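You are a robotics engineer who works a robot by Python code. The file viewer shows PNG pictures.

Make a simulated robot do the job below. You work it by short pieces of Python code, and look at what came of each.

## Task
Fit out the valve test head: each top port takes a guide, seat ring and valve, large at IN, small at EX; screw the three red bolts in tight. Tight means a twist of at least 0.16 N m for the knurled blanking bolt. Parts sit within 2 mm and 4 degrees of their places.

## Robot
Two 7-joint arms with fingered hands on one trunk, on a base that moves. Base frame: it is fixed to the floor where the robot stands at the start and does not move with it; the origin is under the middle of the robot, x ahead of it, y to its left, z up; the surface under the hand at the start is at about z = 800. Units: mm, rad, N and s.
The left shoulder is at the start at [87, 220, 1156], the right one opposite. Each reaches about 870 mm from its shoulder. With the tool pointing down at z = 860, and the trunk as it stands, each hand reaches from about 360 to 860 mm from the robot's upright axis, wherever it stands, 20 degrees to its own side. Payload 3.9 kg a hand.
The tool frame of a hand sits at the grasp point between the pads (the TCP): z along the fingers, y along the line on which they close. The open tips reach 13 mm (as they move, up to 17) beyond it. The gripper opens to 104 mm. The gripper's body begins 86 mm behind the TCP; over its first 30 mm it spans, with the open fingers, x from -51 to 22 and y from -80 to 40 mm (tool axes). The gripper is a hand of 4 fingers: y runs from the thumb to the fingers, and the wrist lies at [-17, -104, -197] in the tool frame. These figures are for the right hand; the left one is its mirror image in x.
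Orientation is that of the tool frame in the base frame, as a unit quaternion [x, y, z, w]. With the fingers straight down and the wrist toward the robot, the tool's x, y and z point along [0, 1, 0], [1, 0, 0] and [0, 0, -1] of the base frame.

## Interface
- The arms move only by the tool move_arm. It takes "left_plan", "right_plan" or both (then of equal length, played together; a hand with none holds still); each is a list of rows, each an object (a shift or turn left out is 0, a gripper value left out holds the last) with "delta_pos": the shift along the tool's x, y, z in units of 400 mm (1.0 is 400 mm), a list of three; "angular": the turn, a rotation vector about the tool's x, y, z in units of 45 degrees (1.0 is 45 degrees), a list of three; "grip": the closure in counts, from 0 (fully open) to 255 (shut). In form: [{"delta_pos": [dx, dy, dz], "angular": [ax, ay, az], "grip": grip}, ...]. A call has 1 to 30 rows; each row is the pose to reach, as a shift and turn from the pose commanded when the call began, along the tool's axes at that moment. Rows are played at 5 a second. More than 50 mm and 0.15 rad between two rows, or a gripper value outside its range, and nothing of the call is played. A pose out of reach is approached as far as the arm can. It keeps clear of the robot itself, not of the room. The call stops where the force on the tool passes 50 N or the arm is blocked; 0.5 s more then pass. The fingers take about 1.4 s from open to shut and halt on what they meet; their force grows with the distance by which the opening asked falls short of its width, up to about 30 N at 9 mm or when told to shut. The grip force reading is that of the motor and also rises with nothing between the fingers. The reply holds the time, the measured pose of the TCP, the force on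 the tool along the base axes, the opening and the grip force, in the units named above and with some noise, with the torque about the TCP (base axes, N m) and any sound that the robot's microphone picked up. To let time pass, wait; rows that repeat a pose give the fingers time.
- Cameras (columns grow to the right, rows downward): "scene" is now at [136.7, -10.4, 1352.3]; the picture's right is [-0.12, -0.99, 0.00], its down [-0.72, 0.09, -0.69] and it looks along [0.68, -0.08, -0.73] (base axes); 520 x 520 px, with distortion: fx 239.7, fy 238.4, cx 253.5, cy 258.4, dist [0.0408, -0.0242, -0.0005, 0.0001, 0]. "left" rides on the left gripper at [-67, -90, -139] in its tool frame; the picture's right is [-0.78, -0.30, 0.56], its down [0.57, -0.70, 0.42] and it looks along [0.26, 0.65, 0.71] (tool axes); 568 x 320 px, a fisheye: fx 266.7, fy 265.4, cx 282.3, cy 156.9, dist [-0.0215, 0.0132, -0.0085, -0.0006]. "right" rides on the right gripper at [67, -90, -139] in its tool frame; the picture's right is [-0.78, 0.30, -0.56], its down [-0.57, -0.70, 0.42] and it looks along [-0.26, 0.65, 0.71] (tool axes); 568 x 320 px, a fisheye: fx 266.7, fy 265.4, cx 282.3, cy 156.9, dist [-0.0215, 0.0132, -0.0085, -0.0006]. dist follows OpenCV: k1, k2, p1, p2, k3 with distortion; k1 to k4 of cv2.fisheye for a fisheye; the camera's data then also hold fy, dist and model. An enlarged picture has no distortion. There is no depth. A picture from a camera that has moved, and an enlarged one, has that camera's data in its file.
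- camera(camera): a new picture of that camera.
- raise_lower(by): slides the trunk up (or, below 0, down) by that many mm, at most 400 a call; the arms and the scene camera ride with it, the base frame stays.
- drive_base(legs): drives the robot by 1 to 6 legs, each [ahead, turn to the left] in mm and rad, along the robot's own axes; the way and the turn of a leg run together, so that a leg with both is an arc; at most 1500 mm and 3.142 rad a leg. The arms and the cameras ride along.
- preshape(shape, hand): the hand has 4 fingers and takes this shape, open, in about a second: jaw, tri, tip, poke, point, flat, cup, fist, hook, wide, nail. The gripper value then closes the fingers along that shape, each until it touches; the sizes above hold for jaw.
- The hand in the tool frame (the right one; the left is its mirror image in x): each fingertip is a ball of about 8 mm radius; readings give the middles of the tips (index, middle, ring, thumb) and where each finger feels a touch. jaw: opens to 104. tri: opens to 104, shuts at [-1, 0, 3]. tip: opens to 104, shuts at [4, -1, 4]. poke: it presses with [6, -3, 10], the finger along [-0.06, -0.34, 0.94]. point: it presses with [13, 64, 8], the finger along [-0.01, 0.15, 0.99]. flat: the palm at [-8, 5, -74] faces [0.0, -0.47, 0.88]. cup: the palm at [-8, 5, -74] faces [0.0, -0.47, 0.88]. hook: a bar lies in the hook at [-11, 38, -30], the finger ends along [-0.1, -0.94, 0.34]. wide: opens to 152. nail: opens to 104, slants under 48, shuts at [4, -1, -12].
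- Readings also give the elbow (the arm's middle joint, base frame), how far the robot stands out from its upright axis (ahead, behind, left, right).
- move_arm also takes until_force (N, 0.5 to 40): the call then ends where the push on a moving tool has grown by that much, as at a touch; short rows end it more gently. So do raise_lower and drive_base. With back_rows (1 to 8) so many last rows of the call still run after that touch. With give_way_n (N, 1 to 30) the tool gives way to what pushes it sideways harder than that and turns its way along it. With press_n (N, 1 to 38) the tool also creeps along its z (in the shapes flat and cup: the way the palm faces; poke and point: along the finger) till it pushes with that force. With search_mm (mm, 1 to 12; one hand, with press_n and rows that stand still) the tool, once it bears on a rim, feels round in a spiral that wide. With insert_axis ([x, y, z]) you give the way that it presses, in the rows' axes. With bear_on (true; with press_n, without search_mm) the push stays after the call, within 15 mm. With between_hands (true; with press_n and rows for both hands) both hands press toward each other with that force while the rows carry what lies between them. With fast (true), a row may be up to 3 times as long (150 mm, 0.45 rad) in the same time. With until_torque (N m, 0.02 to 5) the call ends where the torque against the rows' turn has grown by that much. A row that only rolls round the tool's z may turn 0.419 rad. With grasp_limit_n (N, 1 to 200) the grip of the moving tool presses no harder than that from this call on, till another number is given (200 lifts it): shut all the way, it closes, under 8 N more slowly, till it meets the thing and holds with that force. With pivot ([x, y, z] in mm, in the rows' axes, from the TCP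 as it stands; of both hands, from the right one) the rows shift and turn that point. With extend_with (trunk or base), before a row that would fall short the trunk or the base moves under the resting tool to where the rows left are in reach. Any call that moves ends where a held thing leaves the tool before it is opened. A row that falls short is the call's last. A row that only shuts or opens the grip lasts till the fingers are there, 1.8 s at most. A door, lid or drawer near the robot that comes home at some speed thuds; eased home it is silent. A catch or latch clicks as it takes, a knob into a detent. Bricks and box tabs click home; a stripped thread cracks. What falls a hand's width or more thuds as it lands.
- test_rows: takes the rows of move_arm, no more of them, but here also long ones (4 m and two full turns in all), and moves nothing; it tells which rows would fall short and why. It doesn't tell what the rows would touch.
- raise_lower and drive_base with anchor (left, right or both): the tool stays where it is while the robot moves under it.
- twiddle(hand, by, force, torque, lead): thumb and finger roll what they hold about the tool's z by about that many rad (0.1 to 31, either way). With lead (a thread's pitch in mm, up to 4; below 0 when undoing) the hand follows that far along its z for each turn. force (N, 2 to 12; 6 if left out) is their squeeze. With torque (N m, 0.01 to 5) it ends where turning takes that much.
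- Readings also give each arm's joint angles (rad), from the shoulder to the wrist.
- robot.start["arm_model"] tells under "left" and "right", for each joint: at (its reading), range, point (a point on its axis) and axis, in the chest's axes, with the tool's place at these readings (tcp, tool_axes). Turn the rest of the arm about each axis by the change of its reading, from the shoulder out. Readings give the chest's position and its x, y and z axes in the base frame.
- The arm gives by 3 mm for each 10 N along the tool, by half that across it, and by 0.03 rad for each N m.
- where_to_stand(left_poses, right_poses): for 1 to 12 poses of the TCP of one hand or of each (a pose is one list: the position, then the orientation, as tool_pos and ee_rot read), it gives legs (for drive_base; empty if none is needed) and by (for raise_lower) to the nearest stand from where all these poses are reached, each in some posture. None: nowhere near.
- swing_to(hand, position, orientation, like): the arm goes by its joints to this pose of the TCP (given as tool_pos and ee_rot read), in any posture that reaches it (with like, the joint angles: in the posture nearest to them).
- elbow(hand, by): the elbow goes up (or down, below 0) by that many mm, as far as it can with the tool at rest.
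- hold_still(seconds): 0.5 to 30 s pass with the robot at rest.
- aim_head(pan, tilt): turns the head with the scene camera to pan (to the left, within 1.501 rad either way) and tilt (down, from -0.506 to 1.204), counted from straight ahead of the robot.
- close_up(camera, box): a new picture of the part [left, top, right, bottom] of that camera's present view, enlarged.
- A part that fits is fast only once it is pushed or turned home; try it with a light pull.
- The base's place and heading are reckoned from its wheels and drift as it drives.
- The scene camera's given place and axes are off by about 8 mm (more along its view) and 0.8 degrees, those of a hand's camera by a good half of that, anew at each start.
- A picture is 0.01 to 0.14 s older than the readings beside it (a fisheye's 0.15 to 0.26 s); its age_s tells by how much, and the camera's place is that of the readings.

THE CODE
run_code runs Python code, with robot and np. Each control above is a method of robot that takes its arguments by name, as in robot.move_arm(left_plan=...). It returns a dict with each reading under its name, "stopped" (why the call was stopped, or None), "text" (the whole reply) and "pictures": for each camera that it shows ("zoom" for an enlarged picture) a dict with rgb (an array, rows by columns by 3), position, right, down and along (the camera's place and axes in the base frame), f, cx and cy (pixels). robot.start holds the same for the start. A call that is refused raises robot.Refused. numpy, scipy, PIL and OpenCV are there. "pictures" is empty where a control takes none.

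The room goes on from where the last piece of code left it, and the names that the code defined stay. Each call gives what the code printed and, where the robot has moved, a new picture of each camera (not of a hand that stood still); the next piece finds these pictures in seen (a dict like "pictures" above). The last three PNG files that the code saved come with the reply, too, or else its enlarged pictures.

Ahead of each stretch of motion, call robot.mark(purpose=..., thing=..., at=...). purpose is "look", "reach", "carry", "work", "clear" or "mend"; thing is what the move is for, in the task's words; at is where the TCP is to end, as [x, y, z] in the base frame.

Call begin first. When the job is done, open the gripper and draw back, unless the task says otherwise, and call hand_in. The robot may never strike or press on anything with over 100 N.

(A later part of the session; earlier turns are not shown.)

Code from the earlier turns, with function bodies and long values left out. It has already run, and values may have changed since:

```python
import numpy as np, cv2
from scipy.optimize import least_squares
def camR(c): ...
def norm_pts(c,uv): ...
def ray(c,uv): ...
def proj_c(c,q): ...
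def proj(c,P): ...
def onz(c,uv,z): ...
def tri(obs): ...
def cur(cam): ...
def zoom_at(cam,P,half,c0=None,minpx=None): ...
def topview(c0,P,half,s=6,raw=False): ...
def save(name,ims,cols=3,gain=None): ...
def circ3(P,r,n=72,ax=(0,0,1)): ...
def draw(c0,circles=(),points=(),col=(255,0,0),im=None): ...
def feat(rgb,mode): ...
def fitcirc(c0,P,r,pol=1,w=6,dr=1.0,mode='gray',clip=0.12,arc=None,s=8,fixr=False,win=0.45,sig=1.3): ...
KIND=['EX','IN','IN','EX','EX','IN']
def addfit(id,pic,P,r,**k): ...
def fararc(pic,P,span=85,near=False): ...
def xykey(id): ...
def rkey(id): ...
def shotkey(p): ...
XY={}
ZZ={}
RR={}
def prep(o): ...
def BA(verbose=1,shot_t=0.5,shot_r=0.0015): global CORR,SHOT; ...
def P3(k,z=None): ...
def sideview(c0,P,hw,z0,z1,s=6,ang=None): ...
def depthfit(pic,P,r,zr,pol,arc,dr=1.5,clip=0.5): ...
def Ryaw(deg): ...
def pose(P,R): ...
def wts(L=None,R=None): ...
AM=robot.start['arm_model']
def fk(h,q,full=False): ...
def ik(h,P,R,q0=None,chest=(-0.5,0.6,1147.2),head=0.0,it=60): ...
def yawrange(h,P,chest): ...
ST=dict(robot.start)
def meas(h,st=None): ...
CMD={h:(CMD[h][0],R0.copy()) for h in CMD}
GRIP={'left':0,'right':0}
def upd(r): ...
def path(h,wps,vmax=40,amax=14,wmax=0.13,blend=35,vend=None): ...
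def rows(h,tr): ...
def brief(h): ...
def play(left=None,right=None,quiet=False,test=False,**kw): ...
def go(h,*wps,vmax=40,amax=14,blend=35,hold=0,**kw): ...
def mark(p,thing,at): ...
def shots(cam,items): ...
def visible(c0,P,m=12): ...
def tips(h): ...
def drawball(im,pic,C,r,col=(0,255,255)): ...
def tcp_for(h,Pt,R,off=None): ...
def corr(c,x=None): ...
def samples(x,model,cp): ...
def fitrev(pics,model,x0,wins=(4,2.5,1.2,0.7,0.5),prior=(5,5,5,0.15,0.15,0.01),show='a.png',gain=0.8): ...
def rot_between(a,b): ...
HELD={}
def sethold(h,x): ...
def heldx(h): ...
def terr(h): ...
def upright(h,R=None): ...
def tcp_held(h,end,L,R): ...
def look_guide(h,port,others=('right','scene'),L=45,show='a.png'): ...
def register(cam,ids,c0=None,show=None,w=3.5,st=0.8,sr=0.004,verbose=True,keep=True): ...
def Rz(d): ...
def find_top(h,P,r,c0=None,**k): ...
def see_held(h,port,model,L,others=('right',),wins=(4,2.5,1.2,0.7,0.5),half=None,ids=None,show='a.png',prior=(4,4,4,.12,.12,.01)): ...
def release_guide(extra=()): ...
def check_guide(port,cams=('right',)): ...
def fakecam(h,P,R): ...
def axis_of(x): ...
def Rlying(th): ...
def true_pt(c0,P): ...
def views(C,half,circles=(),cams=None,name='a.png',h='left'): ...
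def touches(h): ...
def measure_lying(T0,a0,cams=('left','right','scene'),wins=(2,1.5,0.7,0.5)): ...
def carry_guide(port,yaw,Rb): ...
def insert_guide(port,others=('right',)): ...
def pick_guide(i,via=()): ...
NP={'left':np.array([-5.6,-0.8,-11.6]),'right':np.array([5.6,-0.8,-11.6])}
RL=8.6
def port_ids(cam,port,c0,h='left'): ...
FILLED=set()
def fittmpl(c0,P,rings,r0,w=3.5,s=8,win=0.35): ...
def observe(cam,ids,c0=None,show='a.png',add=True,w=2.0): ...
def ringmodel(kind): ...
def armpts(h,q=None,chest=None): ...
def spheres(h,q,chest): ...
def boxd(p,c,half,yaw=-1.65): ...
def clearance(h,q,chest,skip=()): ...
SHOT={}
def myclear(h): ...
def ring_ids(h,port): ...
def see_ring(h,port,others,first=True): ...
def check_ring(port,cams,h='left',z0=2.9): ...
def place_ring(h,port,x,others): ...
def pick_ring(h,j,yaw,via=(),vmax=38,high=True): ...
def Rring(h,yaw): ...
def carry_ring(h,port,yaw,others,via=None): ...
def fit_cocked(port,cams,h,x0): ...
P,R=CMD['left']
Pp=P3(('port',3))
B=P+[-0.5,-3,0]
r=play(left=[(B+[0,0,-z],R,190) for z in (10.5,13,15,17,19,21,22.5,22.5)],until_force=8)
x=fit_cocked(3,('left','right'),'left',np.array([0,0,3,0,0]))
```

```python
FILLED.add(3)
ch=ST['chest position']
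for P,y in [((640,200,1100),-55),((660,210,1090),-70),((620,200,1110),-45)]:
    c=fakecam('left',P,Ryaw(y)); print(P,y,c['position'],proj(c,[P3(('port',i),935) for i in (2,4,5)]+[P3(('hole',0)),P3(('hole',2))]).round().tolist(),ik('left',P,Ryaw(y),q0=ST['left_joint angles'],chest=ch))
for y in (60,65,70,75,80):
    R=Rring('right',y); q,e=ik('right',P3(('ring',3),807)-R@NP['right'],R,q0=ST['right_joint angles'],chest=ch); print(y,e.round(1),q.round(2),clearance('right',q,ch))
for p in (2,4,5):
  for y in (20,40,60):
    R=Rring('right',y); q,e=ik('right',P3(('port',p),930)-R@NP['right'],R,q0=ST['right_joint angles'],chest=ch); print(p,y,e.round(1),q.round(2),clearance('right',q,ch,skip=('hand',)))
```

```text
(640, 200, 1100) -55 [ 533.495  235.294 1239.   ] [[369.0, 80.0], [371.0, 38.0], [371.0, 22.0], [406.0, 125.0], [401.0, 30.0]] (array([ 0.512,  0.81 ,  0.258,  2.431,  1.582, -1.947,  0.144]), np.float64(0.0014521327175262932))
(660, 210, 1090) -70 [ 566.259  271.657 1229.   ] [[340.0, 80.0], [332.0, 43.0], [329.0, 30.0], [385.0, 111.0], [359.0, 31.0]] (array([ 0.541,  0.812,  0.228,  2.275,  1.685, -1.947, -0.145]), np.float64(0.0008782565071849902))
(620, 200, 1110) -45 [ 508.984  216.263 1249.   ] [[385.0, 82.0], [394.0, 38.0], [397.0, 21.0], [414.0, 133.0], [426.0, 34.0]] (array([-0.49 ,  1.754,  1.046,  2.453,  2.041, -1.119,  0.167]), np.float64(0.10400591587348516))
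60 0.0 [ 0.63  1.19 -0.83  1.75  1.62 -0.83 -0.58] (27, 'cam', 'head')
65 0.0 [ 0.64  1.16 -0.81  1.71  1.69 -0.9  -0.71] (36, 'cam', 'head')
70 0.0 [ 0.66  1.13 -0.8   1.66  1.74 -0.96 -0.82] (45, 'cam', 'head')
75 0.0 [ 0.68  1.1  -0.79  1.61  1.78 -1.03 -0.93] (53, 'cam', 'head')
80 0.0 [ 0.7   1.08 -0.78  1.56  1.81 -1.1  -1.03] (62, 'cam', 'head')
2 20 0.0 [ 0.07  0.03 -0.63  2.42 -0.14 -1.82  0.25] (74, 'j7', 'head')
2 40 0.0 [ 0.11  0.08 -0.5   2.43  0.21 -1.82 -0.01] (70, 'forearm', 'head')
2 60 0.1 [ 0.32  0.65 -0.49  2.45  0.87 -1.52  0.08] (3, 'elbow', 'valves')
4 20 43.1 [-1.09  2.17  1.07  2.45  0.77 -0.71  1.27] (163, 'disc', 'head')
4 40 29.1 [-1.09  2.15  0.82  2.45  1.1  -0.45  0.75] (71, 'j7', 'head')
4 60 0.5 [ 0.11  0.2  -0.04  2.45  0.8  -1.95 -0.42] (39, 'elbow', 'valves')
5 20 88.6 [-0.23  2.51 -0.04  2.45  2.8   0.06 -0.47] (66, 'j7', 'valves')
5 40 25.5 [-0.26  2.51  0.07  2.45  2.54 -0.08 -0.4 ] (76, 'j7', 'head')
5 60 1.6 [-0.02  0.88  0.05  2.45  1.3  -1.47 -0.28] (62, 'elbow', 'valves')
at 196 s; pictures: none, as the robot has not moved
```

```python
def evalpose(h,P,R,ch,skip=()):
    q0=AM[h]['at']; q,e=ik(h,P,R,q0=q0,chest=ch,it=50)
    rg=np.array(AM[h]['range']); marg=np.minimum(q-rg[:,0],rg[:,1]-q)
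    return ('X' if e>1 else '')+f"e{q[3]:.2f}/m{marg.min():.2f}/c{clearance(h,q,ch,skip)[0]}"
for dx,dz in ((150,0),(150,70),(130,40),(110,0),(60,0)):
    ch=np.array([dx,0,1147.5+dz]); print('stand',dx,dz)
    print('  rings',[(j,y,evalpose('right',P3(('ring',j),807)-Ryaw(y)@NP['right'],Ryaw(y),ch)) for j,y in ((3,65),(4,35),(5,10))])
    print('  ports',[(j,y,evalpose('right',P3(('port',j),z),Ryaw(y),ch,('hand',))) for j,y,z in ((2,20,920),(4,20,920),(5,20,920),(5,20,1060),(0,20,930))])
    print('  valves',[(j,y,evalpose('right',P3(('valve',j),z),Ryaw(y),ch,('hand',))) for j,y,z in ((3,0,925),(3,0,1050),(3,30,925),(3,30,1050),(4,0,925),(0,0,1050))])
    print('  bolts',[(j,y,evalpose('left',P3((t,j),z),Ryaw(y),ch,('hand',))) for t,j,y,z in (('bolt',0,0,830),('hole',0,0,935),('hole',1,-15,935),('hole',2,-20,935))])
```

```text
stand 150 0
  rings [(3, 65, 'e1.32/m1.02/c34'), (4, 35, 'e1.37/m1.14/c61'), (5, 10, 'e0.95/m0.92/c63')]
  ports [(2, 20, 'e2.35/m0.16/c77'), (4, 20, 'e2.43/m0.08/c77'), (5, 20, 'e2.45/m0.06/c77'), (5, 20, 'e2.45/m0.07/c217'), (0, 20, 'e2.16/m0.35/c87')]
  valves [(3, 0, 'Xe2.45/m0.06/c53'), (3, 0, 'Xe2.45/m0.06/c225'), (3, 30, 'Xe2.45/m0.06/c84'), (3, 30, 'Xe2.45/m0.06/c211'), (4, 0, 'Xe2.45/m0.06/c77'), (0, 0, 'Xe2.45/m0.06/c212')]
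  bolts [(0, 0, 'e2.12/m0.39/c140'), (0, 0, 'e2.43/m0.08/c94'), (1, -15, 'e2.25/m0.26/c93'), (2, -20, 'e1.96/m0.35/c92')]
stand 150 70
  rings [(3, 65, 'e1.14/m1.09/c34'), (4, 35, 'e1.20/m1.17/c64'), (5, 10, 'e0.63/m0.59/c86')]
  ports [(2, 20, 'e2.26/m0.25/c77'), (4, 20, 'e2.35/m0.16/c77'), (5, 20, 'e2.36/m0.15/c77'), (5, 20, 'e2.45/m0.06/c217'), (0, 20, 'e2.08/m0.43/c87')]
  valves [(3, 0, 'e2.45/m0.06/c86'), (3, 0, 'Xe2.45/m0.06/c213'), (3, 30, 'Xe2.45/m0.06/c77'), (3, 30, 'Xe2.45/m0.06/c205'), (4, 0, 'e2.39/m0.12/c86'), (0, 0, 'Xe2.45/m0.06/c210')]
  bolts [(0, 0, 'e1.99/m0.52/c140'), (0, 0, 'e2.35/m0.16/c94'), (1, -15, 'e2.17/m0.34/c93'), (2, -20, 'e1.89/m0.45/c92')]
stand 130 40
  rings [(3, 65, 'e1.08/m1.03/c34'), (4, 35, 'e1.15/m1.12/c64'), (5, 10, 'e0.41/m0.38/c84')]
  ports [(2, 20, 'e2.24/m0.27/c77'), (4, 20, 'e2.33/m0.18/c77'), (5, 20, 'e2.34/m0.17/c77'), (5, 20, 'e2.40/m0.11/c217'), (0, 20, 'e2.06/m0.45/c87')]
  valves [(3, 0, 'e2.45/m0.06/c86'), (3, 0, 'Xe2.45/m0.06/c218'), (3, 30, 'e2.45/m0.06/c83'), (3, 30, 'Xe2.45/m0.06/c208'), (4, 0, 'e2.43/m0.08/c86'), (0, 0, 'Xe2.45/m0.06/c209')]
  bolts [(0, 0, 'e1.99/m0.52/c140'), (0, 0, 'e2.34/m0.17/c94'), (1, -15, 'e2.16/m0.35/c93'), (2, -20, 'e1.88/m0.44/c92')]
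stand 110 0
  rings [(3, 65, 'e1.02/m0.95/c34'), (4, 35, 'e1.11/m1.07/c61'), (5, 10, 'Xe0.27/m0.24/c75')]
  ports [(2, 20, 'e2.22/m0.30/c77'), (4, 20, 'e2.31/m0.21/c77'), (5, 20, 'e2.31/m0.20/c77'), (5, 20, 'e2.31/m0.21/c217'), (0, 20, 'e2.03/m0.48/c87')]
  valves [(3, 0, 'Xe2.45/m0.06/c84'), (3, 0, 'Xe2.45/m0.06/c218'), (3, 30, 'e2.44/m0.07/c83'), (3, 30, 'e2.43/m0.08/c208'), (4, 0, 'e2.45/m0.06/c86'), (0, 0, 'e2.42/m0.10/c208')]
  bolts [(0, 0, 'e1.99/m0.52/c140'), (0, 0, 'e2.32/m0.19/c94'), (1, -15, 'e2.14/m0.35/c93'), (2, -20, 'e1.86/m0.42/c92')]
stand 60 0
  rings [(3, 65, 'Xe0.46/m0.43/c31'), (4, 35, 'Xe0.36/m0.33/c63'), (5, 10, 'Xe0.54/m0.51/c50')]
  ports [(2, 20, 'e2.03/m0.48/c77'), (4, 20, 'e2.12/m0.39/c77'), (5, 20, 'e2.13/m0.39/c77'), (5, 20, 'e2.12/m0.40/c217'), (0, 20, 'e1.85/m0.66/c87')]
  valves [(3, 0, 'e2.45/m0.07/c86'), (3, 0, 'Xe2.45/m0.06/c210'), (3, 30, 'e2.35/m0.16/c83'), (3, 30, 'e2.29/m0.22/c208'), (4, 0, 'e2.38/m0.13/c86'), (0, 0, 'e2.25/m0.26/c208')]
  bolts [(0, 0, 'e1.80/m0.71/c140'), (0, 0, 'e2.16/m0.33/c94'), (1, -15, 'e1.98/m0.44/c93'), (2, -20, 'e1.71/m0.51/c92')]
at 196 s; pictures: none, as the robot has not moved
```

```python
P,R=CMD['left']
mark('clear','small seat ring',[685,200,1060])
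tl=path('left',[(P+[0,0,45],R,160),(np.array([685,200,1060.]),Ryaw(-50),146)],vmax=38,amax=10,blend=35)
play(left=tl)
mark('reach','large seat ring',P3(('ring',3))-[0,0,10])
upd(robot.preshape(shape='nail',hand='right')); GRIP['right']=0
trr=path('right',[(np.array([865,-255,960.]),Rring('right',68),139)],vmax=36,amax=12)
print(play(right=trr,test=True)); play(right=trr)
def body_move(fn):
    c0=np.array(ST['chest position']); a0=np.array(ST['chest axes'][0]); r=upd(fn())
    c1=np.array(ST['chest position']); a1=np.array(ST['chest axes'][0]); Rb=Rz(np.degrees(np.arctan2(a1[1],a1[0])-np.arctan2(a0[1],a0[0])))
    for h in CMD: CMD[h]=(c1+Rb@(CMD[h][0]-c0),Rb@CMD[h][1])
    print('chest',c1,a1,r['stopped']); return r
body_move(lambda: robot.raise_lower(by=50))
body_move(lambda: robot.drive_base(legs=[[-75,0]]))
upd(robot.hold_still(seconds=0.5))
for h in CMD: brief(h)
def reshift(ids,w=8):
    SHOT.clear(); fs=[f for f in observe('scene',ids,add=False,w=w,show='a.png') if f['n']>50]
    A=np.array([XY[f['id']] for f in fs]); B=np.array([f['P'][:2] for f in fs]); m=A.mean(0)
    sol=least_squares(lambda x:(m+(A-m)@Rz(x[2])[:2,:2].T+x[:2]-B).ravel(),np.zeros(3),loss='soft_l1',f_scale=0.3); x=sol.x
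    print('shift',x,'res',np.abs(sol.fun).max())
    for k in XY: XY[k]=m+Rz(x[2])[:2,:2]@(XY[k]-m)+x[:2]
reshift([('port',j) for j in (2,4,5)]+[('hole',j) for j in range(3)]+[('bolt',j) for j in range(3)]+[('ring',5),('valve',3),('valve',5)])
```

```text
[left t=199.6] pos [ 684.7  200.3 1059.4] err [-0.3  0.3 -0.6] rot [-0.26  0.39  0.13] F [-0.7, -0.3, 0.2] T [0.01, 0.0, 0.04] gap 43.0 gf 0.0 stop: None
every row is in reach
right fingertips at the last pose, as now bent (base frame): [[874.0, -195.0, 957.0], [872.0, -261.0, 1003.0], [887.0, -272.0, 1007.0], [840.0, -308.0, 957.0]]
[right t=203.0] pos [ 862.9 -251.2  957.8] err [-2.1  3.8 -2.2] rot [-0.18 -0.   -0.26] F [0.8, -0.3, 0.3] T [0.0, -0.01, -0.01] gap 46.9 gf 0.0 stop: None
chest [ 224.9   -1.  1196.4] [ 1.     0.001 -0.   ] None
chest [ 148.5   -1.5 1194.5] [ 1.    -0.001  0.003] None
[left t=206.2] pos [ 610.4  198.8 1108.5] err [ 1.399 -0.74   2.1  ] rot [-0.23  0.28  0.19] F [0.7, -0.2, -0.2] T [-0.01, 0.01, -0.02] gap 43.4 gf 0.2 stop: None
[right t=206.2] pos [ 787.9 -252.9 1009.8] err [-0.646  2.74   3.4  ] rot [-0.29  0.02 -0.32] F [-0.3, -0.9, -0.4] T [0.03, -0.05, 0.02] gap 47.3 gf 0.2 stop: None
scene ('port', 2) d [-0.69 -0.3 ] dr 0.01 n 71
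scene ('port', 4) d [-0.79 -0.3 ] dr 0.01 n 71
scene ('port', 5) d [-0.89 -0.32] dr 0.03 n 68
scene ('hole', 0) d [-0.75 -0.41] dr -0.0 n 56
scene ('hole', 1) d [-0.62 -0.31] dr -0.02 n 56
scene ('hole', 2) d [-0.74 -0.4 ] dr -0.08 n 62
scene ('bolt', 0) d [-0.4  -0.38] dr 0.0 n 55
scene ('bolt', 1) d [-0.52 -0.46] dr -0.0 n 56
scene ('bolt', 2) d [-0.57 -0.5 ] dr -0.02 n 56
scene ('ring', 5) d [-0.98 -0.48] dr 0.08 n 71
scene ('valve', 3) d [-0.6  -0.03] dr 0.15 n 50
scene ('valve', 5) d [-1.09 -0.06] dr 0.09 n 71
shift [-0.733 -0.358 -0.042] res 0.2069115415225724
at 206 s; pictures: scene, right, left, a.png
```

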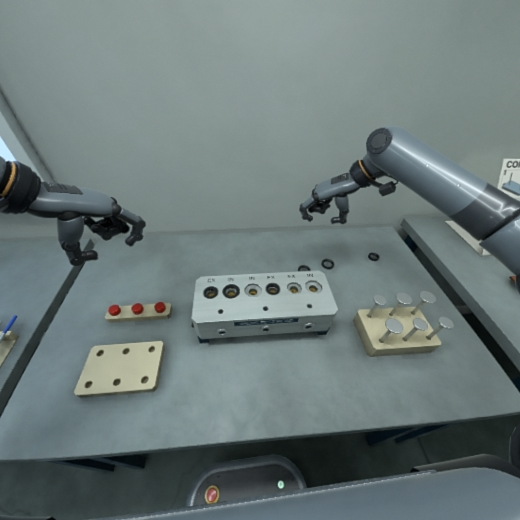

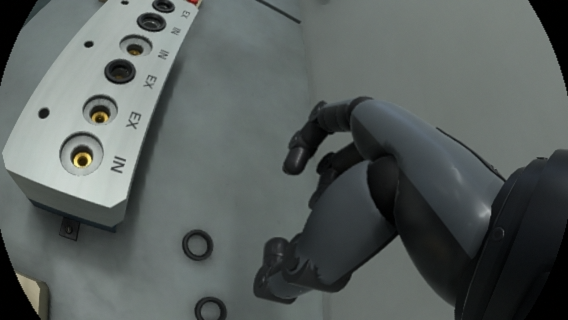

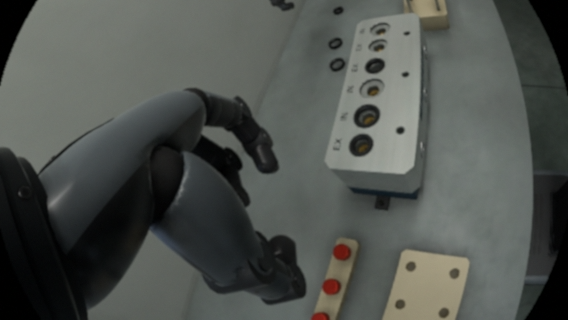

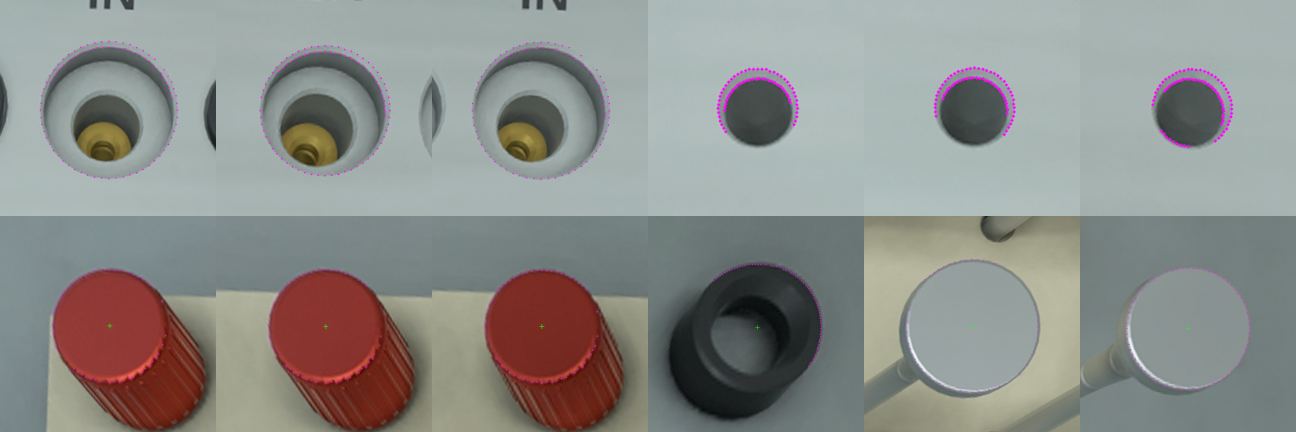

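```python
ch=ST['chest position']; R=Rring('right',68)
q,e=ik('right',P3(('ring',3),807)-R@NP['right'],R,q0=ST['right_joint angles'],chest=ch); c=clearance('right',q,ch); print(q,e,c); assert c[0]>33
f=pick_ring('right',3,68,vmax=32)
views(heldx('right')[:3],40,cams=('right',),h='right')
```

```text
[ 0.808  0.831 -0.83   1.156  1.717 -1.018 -1.021] 0.0026500172980854692 (41, 'cam', 'head')
[right t=208.8] pos [ 799.2 -245.1  818.6] err [ 0.95  -0.628  0.888] rot [-0.16  0.11 -0.26] F [-0.4, -0.2, 0.2] T [0.03, -0.02, 0.01] gap 47.3 gf 0.1 stop: None
clear (53, 'cam', 'head')
right ('ring', 3) d [ 0.37 -0.21] dr -0.18 n 71
aim [ -0.952   2.079 -21.791] 47.3 [831.028 831.146]
[right t=211.2] pos [ 798.1 -241.   796.4] err [0. 0. 0.] rot [0. 0. 0.] F [-0.4, 0.4, 0.9] T [-0.04, 0.0, 0.02] gap 47.6 gf 0.0 stop: stopped in row 8 (right hand): the force on the tool changed by as much as was asked; the commanded pose now lies on the row's line, as far along as the tool got
[None, None, None, [6.1, -26.7, -4.8]] [ 0.301  1.894 -0.268]
[right t=213.0] pos [ 798.6 -243.1  794.8] err [0. 0. 0.] rot [ 0.22 -0.05  0.11] F [-1.7, -0.8, 4.5] T [-0.03, 0.01, -0.01] gap 37.6 gf 5.7 stop: None
[[8.7, 19.9, -11.8], None, None, [1.7, -21.5, -9.8]] [ 1.022  0.172 -1.362]
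[right t=214.3] pos [ 796.8 -241.   816.7] err [-1.8  2.1 -2.1] rot [ 0.22 -0.05  0.11] F [0.2, -0.3, 0.3] T [-0.05, -0.01, 0.02] gap 36.9 gf 5.9 stop: None
[[7.9, 19.6, -12.6], None, None, [0.6, -21.1, -12.3]]
at 214 s; pictures: scene, right, a.png
```

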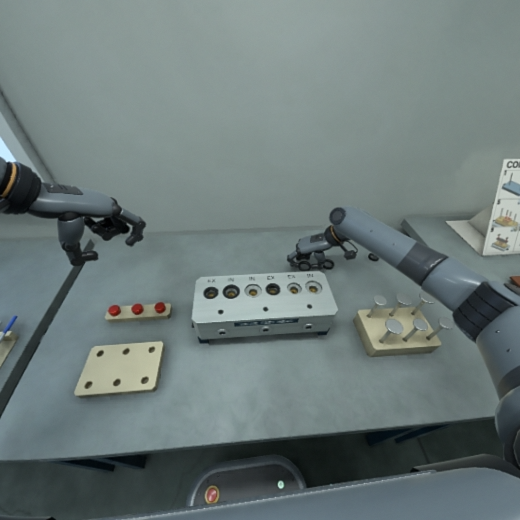

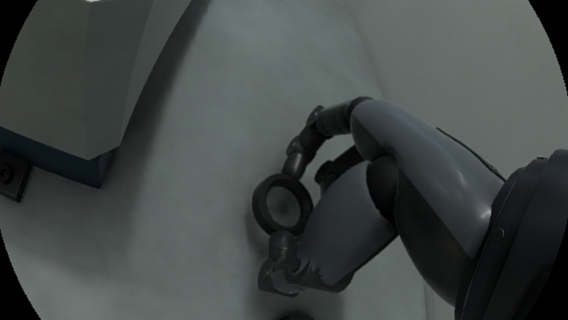

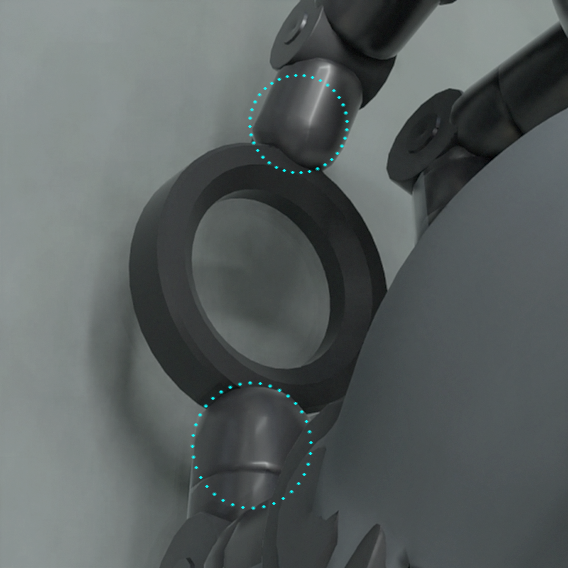

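```python
def xykey(id): return ('ring',id[1]) if id[0]=='ringb' else ('port',id[1]) if id[0]=='seat' else id
_rk0=rkey
def rkey(id): return ('seat',KIND[id[1]]) if id[0]=='seat' else _rk0(id)
ZZ['seat']=ZZ['port']+2.95; RR['seat','IN']=20.9; RR['seat','EX']=17.75
_obs1=observe
def observe(cam,ids,c0=None,show='a.png',add=False,w=2.0):
    c0=c0 or cur(cam); out=[]
    for id in ids:
        if id[0]!='seat': out+=_obs1(cam,[id],c0,None,False,w); continue
        P=P3(xykey(id),ZZ['seat']); r=RR[rkey(id)]
        if not visible(c0,P,5): continue
        pic=zoom_at(cam,P,r+10,c0)
        T=[(r,-0.5,1,fararc(pic,P,80),0.4),(r+1.35,-2.95,1,fararc(pic,P,75,near=True),0.15)]
        f=fittmpl(pic,P,T,r,w=w); f['id']=id; f['cpos']=corr(pic)['position']; out.append(f)
        print(cam,id,'d',(f['P']-P)[:2].round(2),'dr',round(f['r']-r,2),'n',f['n'])
    if show and out: save(show,[f['vis'] for f in out],6,gain=0.8)
    return out
def pf(j): return ('seat',j) if j in FILLED else ('port',j)
def ring_ids(h,port):
    ids={}; sg=1 if h=='left' else -1
    for cam in ('left','right','scene'):
        c0=cur(cam)
        if cam==h: cand=[pf(j) for j in range(6) if 0<(j-port)*sg<=3]+[('hole',j) for j in range(3) if -15<(XY['port',port][1]-XY['hole',j][1])*sg<150]
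        else: cand=[pf(j) for j in range(6) if (j-port)*sg>(1 if cam=='scene' else 0)]+[('hole',j) for j in range(3) if (XY['port',port][1]-XY['hole',j][1])*sg>(60 if cam=='scene' else -40)]
        ids[cam]=[k for k in cand if visible(c0,P3(xykey(k)),12)]
    return ids
_reg0=register
def register(cam,ids,c0=None,**k): k['keep']=False; return _reg0(cam,ids,c0,**k)
x=carry_ring('right',2,20,('left',))
```

```text
[right t=218.3] pos [646.1 -54.9 925.4] err [0.384 1.75  0.631] rot [ 0.27 -0.19  0.21] F [-0.2, 0.1, -0.6] T [0.03, 0.01, 0.01] gap 37.0 gf 6.3 stop: None
[[7.7, 20.2, -11.5], None, None, [1.6, -21.4, -12.9]]
 reg right [0.02 0.04 0.11] [-0.  -0.6 -0.4] {'s0': 1.0, 's1': 0.8, 'h0': 0.5}
 reg left [-0.06  0.03  0.09] [ 0.4 -0.3  0.5] {'s0': 0.6, 's1': 0.8, 'h0': 0.4, 'h1': 0.7}
 part [642.886 -50.917 939.34    0.007   0.001   0.   ] moved [-0.454 -0.547 -0.044  0.001 -0.003] ['33/56', '36/56'] end-port [-0.063  1.177 10.587]
held {'top': array([  4.842,  -1.414, -13.966]), 'ax': array([-0.001, -0.011,  1.   ])}
at 218 s; pictures: scene, right, a.png
```

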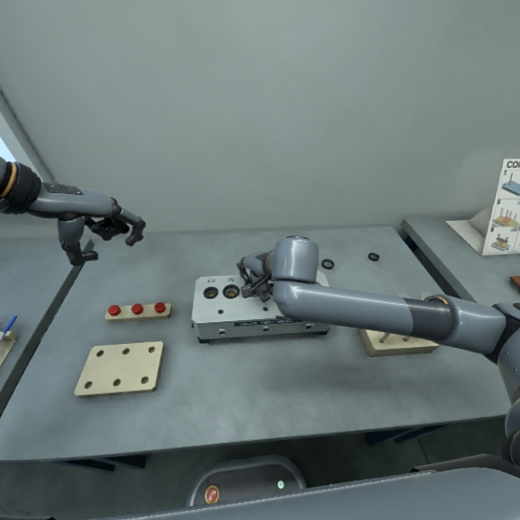

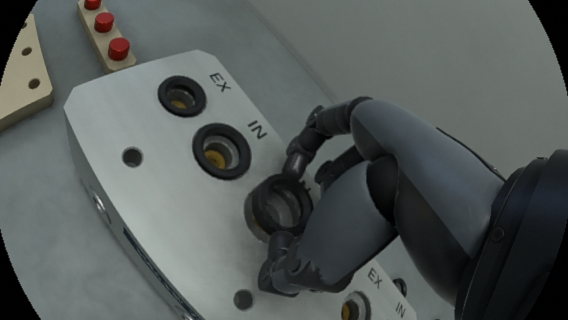

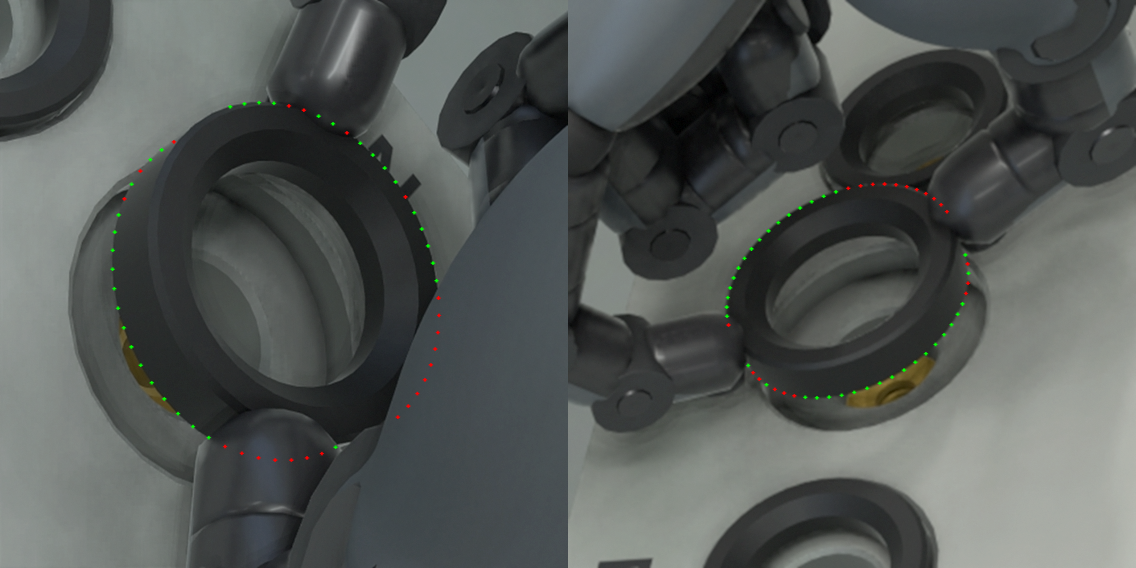

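```python
def place_ring(h,port,x,others):
    Pp=P3(('port',port)); kind=KIND[port]
    for it in range(5):
        end=x[:3]+axis_of(x)*RL; d=Pp-end; P,R=CMD[h]
        if it>0 and np.hypot(*d[:2])<(0.75 if it<3 else 1.0) and -d[2]<2.9: break
        R1=upright(h) if (it==0 and np.hypot(x[3],x[4])>0.02) else R
        Et=HELD[h]['top']+HELD[h]['ax']*RL; k=1.0 if it==0 else 0.7
        B=P+[d[0]*k,d[1]*k,min(d[2]+2.2,0) if it==0 else np.clip(d[2]+1.7,-2,0.3)]+R@Et-R1@Et
        tr=[(np.r_[B[:2],(B[2]+P[2])/2],R1,255)]+[(B,R1,255)]*4
        play(**{h:tr}); x=see_ring(h,port,others,False)
    else:
        print('not centred'); return False
    B,R=CMD[h]; g=141 if kind=='IN' else 152
    mark('clear',('large' if kind=='IN' else 'small')+' seat ring',B+[0,0,25])
    tr=[(B,R,g+2),(B,R,g),(B+[0,0,4],R,g),(B+[0,0,12],R,g),(B+[0,0,20],R,g),(B+[0,0,24],R,g)]
    r=play(**{h:tr+[tr[-1]]*2})
    return True
if place_ring('right',2,x,('left',)): x=check_ring(2,('right','left'),'right')
```

```text
[right t=219.4] pos [646.6 -56.3 916. ] err [ 0.821  1.526 -0.382] rot [ 0.27 -0.19  0.21] F [0.0, -0.2, 0.4] T [0.0, 0.04, -0.03] gap 37.0 gf 6.1 stop: None
 reg right [-0.02  0.21  0.09] [ 0.5  0.1 -0.4] {'s0': 1.4, 's1': 0.7, 'h0': 0.5}
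 reg left [-0.06  0.03  0.09] [ 0.3 -0.3  0.4] {'s0': 0.6, 's1': 0.6, 'h0': 0.4, 'h1': 0.7}
 part [643.287 -51.792 929.592   0.012   0.002   0.   ] moved [-0.099  0.525 -0.347  0.005  0.001] ['28/56', '42/56'] end-port [0.384 0.308 0.84 ]
held {'top': array([  5.369,  -1.334, -13.618]), 'ax': array([-0.002, -0.006,  1.   ])}
[right t=221.8] pos [644.6 -57.2 939.5] err [-1.179  0.626 -0.882] rot [ 0.27 -0.19  0.21] F [1.0, -0.2, -0.2] T [0.0, 0.01, 0.01] gap 47.1 gf 0.0 stop: None
ring top - port [-0.047 -0.251  2.698] tilt deg [-0.602  0.493] ['51/66', '62/66']
at 222 s; pictures: scene, right, a.png, b.png
```

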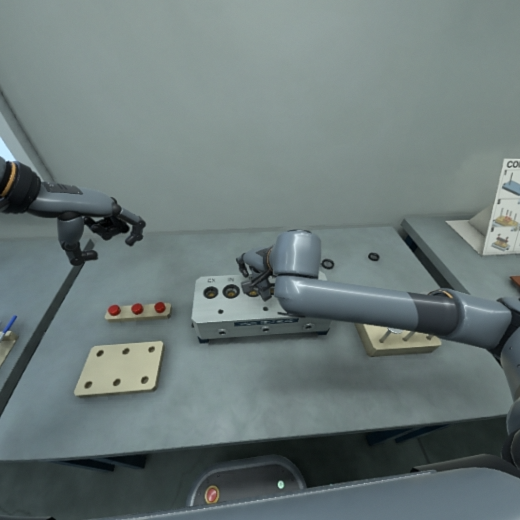

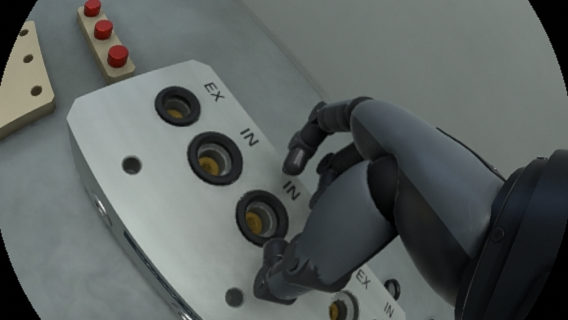

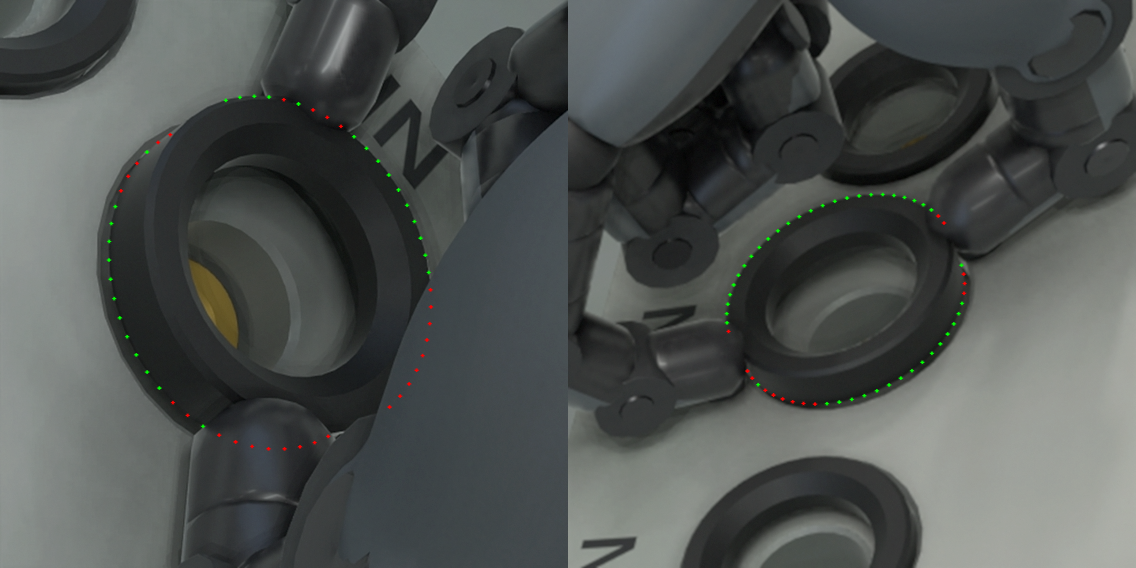

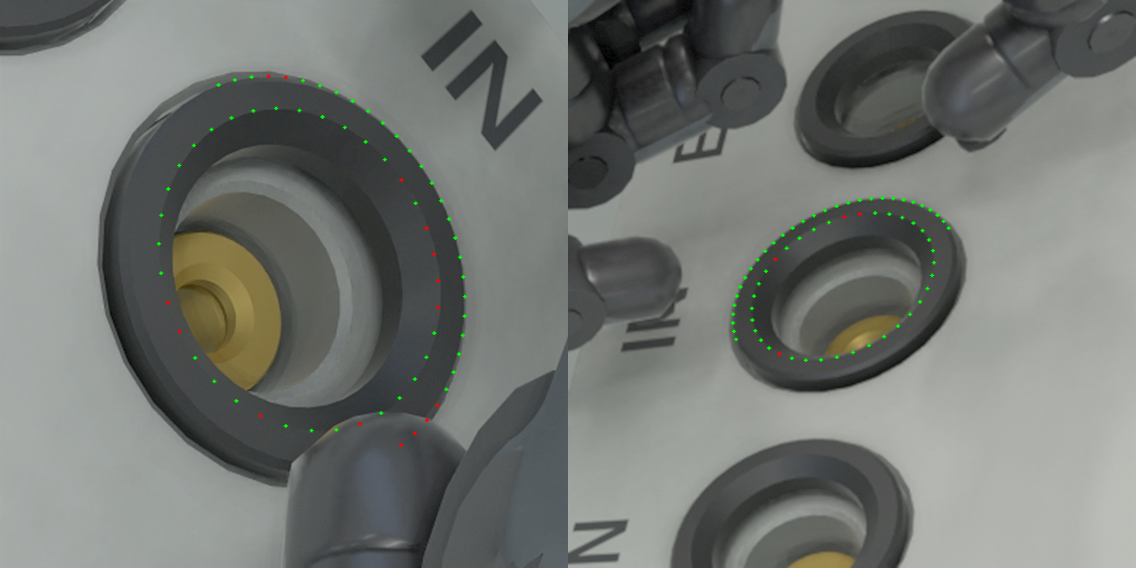

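```python
FILLED.add(2); ch=ST['chest position']
for y in (0,10,20):
    R=Rring('right',y); q,e=ik('right',P3(('ring',5),807)-R@NP['right'],R,q0=ST['right_joint angles'],chest=ch); print(y,q,e,clearance('right',q,ch))
R=Rring('right',10); tgt=P3(('ring',5))-R@NP['right']
mark('reach','small seat ring',tgt)
tr=path('right',[(np.array([690,-130,968.]),None,146),(np.r_[tgt[:2]+[-25,50],950],R,146),(tgt+[0,0,70],R,146)],vmax=42,amax=12,blend=45)
t=play(right=tr,test=True); print(t); assert 'every row is in reach' in t
play(right=tr)
q,e=ik('right',P3(('ring',5),807)-R@NP['right'],R,q0=ST['right_joint angles'],chest=ST['chest position']); c=clearance('right',q,ST['chest position']); print(ST['right_joint angles'],myclear('right'),q,e,c)
assert c[0]>33
f=pick_ring('right',5,10,vmax=20,high=False)
views(heldx('right')[:3],40,cams=('right',),h='right')
```

```text
0 [ 0.762  1.052 -0.975  0.969  1.41  -0.565  0.024] 0.004988983997370138 (58, 'forearm', 'valves')
10 [ 0.821  1.001 -0.942  0.81   1.69  -0.646 -0.431] 0.006686299806570896 (76, 'forearm', 'valves')
20 [ 0.942  0.84  -0.824  0.427  1.836 -0.84  -0.919] 0.11573459109961537 (91, 'cam', 'valves')
every row is in reach
right fingertips at the last pose, as now bent (base frame): [[862.0, -492.0, 878.0], [832.0, -519.0, 912.0], [831.0, -538.0, 919.0], [802.0, -512.0, 878.0]]
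[right t=225.7] pos [ 835.6 -507.3  866.2] err [ 1.923  1.401 -1.512] rot [ 0.25 -0.12 -0.02] F [-0.7, 0.4, 0.9] T [0.04, -0.01, 0.02] gap 45.0 gf 0.1 stop: None
[0.738, 1.087, -0.705, 1.025, 1.471, -0.798, -0.269] (118, 'forearm', 'valves') [ 0.748  0.937 -0.717  0.797  1.506 -0.716 -0.434] 0.03608195776924653 (68, 'forearm', 'valves')
[right t=227.5] pos [ 832.3 -506.7  816.4] err [-0.416  2.701 -1.312] rot [ 0.25 -0.12 -0.02] F [-0.4, -0.5, -0.9] T [0.03, -0.03, -0.02] gap 45.0 gf 0.1 stop: None
clear (81, 'forearm', 'valves')
right ('ring', 5) d [ 0.34 -0.09] dr 0.38 n 72
aim [  2.282  -2.45  -19.25 ] 45.0 [828.83  828.262]
[right t=229.6] pos [ 836.  -510.2  794.9] err [0. 0. 0.] rot [0. 0. 0.] F [0.4, 0.8, -0.2] T [0.01, 0.0, 0.01] gap 44.9 gf 0.2 stop: stopped in row 8 (right hand): the force on the tool changed by as much as was asked; the commanded pose now lies on the row's line, as far along as the tool got
[None, None, None, [6.5, -25.9, -3.8]] [ 1.807 -1.54  -2.146]
[right t=231.8] pos [ 834.9 -508.8  796. ] err [0. 0. 0.] rot [0. 0. 0.] F [-0.5, -0.7, 3.6] T [-0.02, 0.06, -0.01] gap 30.3 gf 6.2 stop: None
[[8.1, 16.3, -12.2], None, None, [2.0, -19.7, -10.8]] [ 0.488 -1.299 -0.259]
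[right t=233.0] pos [ 834.6 -509.3  819.7] err [-0.3 -0.5 -0.3] rot [0. 0. 0.] F [1.2, 0.4, -1.2] T [0.01, 0.01, -0.02] gap 30.5 gf 5.8 stop: None
[[8.4, 15.5, -11.0], None, None, [0.9, -18.6, -13.2]]
at 233 s; pictures: scene, right, a.png
```

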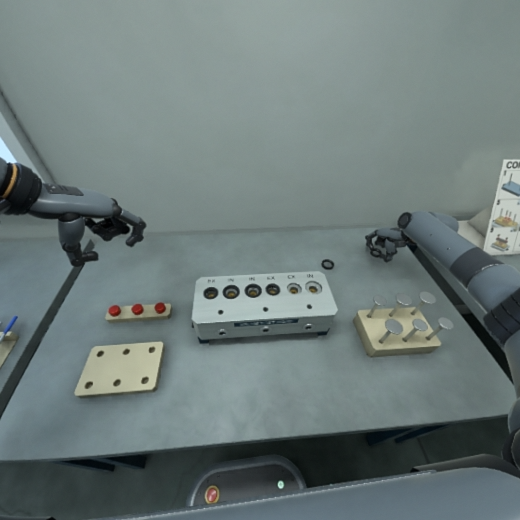

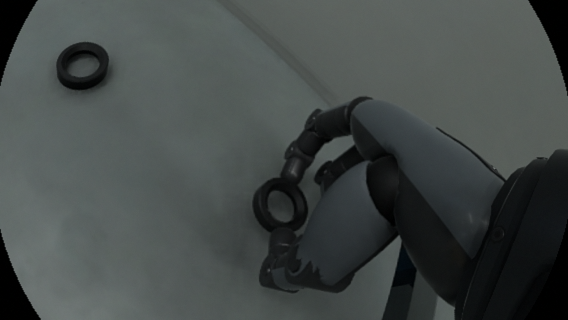

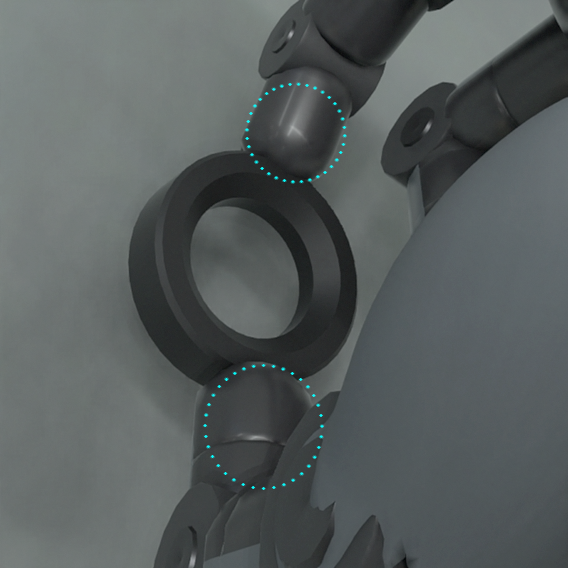

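```python
x=carry_ring('right',4,15,('left',))
```

```text
[right t=237.9] pos [ 642.5 -164.1  924.1] err [-0.284 -2.733 -0.685] rot [-0.01  0.34  0.11] F [0.0, -0.1, -1.4] T [-0.02, 0.02, 0.02] gap 30.5 gf 5.7 stop: None
[[7.7, 16.5, -12.2], None, None, [0.9, -18.5, -13.3]]
 reg right [-0.2  -0.15  0.03] [-1.1  0.2 -0.1] {'s1': 0.9, 's2': 1.5, 's3': 0.6, 'h1': 0.3}
 reg left [-0.09  0.04  0.06] [ 0.4 -0.4  0.5] {'s0': 0.5, 's1': 0.8, 's2': 0.6, 's3': 0.4, 'h0': 0.6, 'h1': 0.7, 'h2': 0.4}
 part [ 639.187 -156.964  936.639    0.034   -0.034    0.   ] moved [-0.128  2.761 -1.429  0.035 -0.03 ] ['35/56', '48/56'] end-port [-0.109 -0.226  7.896]
held {'top': array([  7.75 ,  -1.134, -12.561]), 'ax': array([-0.042,  0.006,  0.999])}
at 238 s; pictures: scene, right, a.png
```

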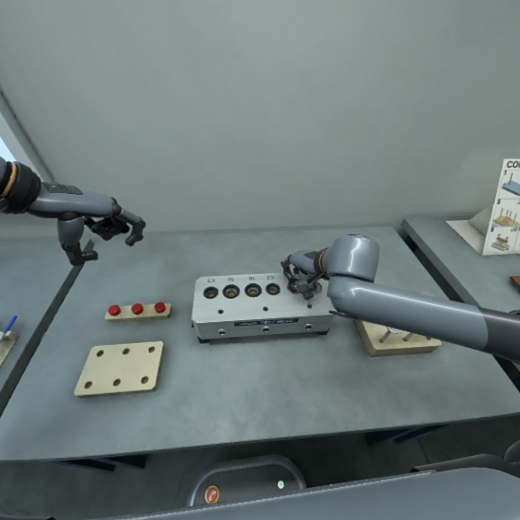

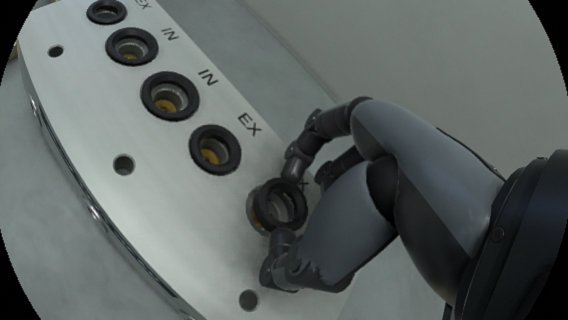

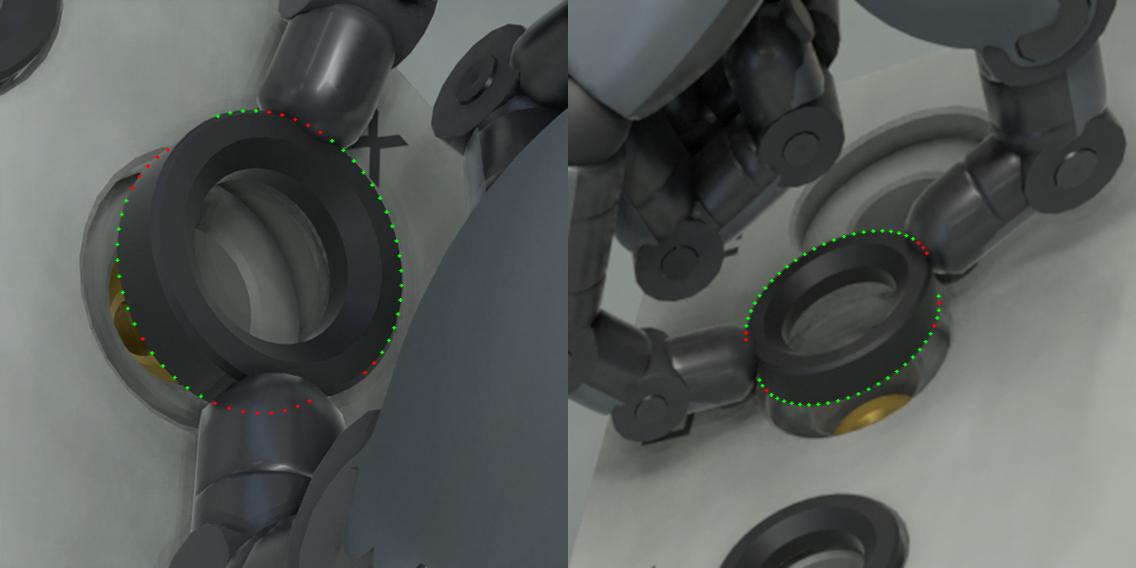

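```python
if place_ring('right',4,x,('left',)): x=check_ring(4,('right','left'),'right')
```

```text
[right t=239.0] pos [ 641.3 -161.2  917.2] err [-1.454 -0.199 -1.558] rot [-0.06  0.14  0.14] F [0.3, -0.2, -0.7] T [-0.01, -0.02, 0.01] gap 30.6 gf 5.8 stop: None
 reg right [-0.15 -0.03  0.07] [-0.6  0.2  0.3] {'s1': 0.6, 's2': 0.9, 's3': 0.9, 'h1': 0.1}
 reg left [-0.08  0.02  0.06] [ 0.5 -0.2  0.3] {'s0': 1.0, 's1': 0.8, 's2': 0.6, 's3': 0.5, 'h0': 0.7, 'h1': 0.5, 'h2': 0.5}
 part [ 639.424 -155.442  931.646   -0.006   -0.006    0.   ] moved [ 1.01  -0.946  1.567 -0.006 -0.006] ['35/56', '40/56'] end-port [-0.211  1.534  2.894]
held {'top': array([  6.642,  -0.412, -14.18 ]), 'ax': array([-0.046, -0.001,  0.999])}
[right t=240.1] pos [ 641.8 -163.5  917.3] err [-1.102 -1.425 -0.265] rot [-0.06  0.14  0.14] F [0.3, 0.3, 0.0] T [-0.02, -0.01, 0.0] gap 30.6 gf 6.1 stop: None
 reg right [-0.07 -0.09  0.02] [-1.1 -0.1  0.3] {'s1': 0.7, 's2': 1.0, 's3': 1.0, 'h1': 0.1}
 reg left [-0.08  0.02  0.06] [ 0.5 -0.2  0.2] {'s0': 0.9, 's1': 0.8, 's2': 0.6, 's3': 0.4, 'h0': 0.8, 'h1': 0.5, 'h2': 0.5}
 part [ 639.37  -156.548  930.892   -0.009   -0.007    0.   ] moved [-0.554  1.194 -0.854 -0.003 -0.   ] ['34/56', '36/56'] end-port [-0.295  0.425  2.14 ]
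held {'top': array([  7.902,  -0.633, -13.272]), 'ax': array([-0.046, -0.005,  0.999])}
[right t=242.7] pos [ 643.2 -165.   938.7] err [ 0.298 -2.925 -2.865] rot [-0.13  0.05  0.14] F [0.5, -1.2, 0.0] T [0.02, 0.01, 0.03] gap 41.6 gf 0.1 stop: None
ring top - port [-0.063 -0.054  2.93 ] tilt deg [0.136 0.516] ['54/66', '64/66']
at 243 s; pictures: scene, right, a.png, b.png
```

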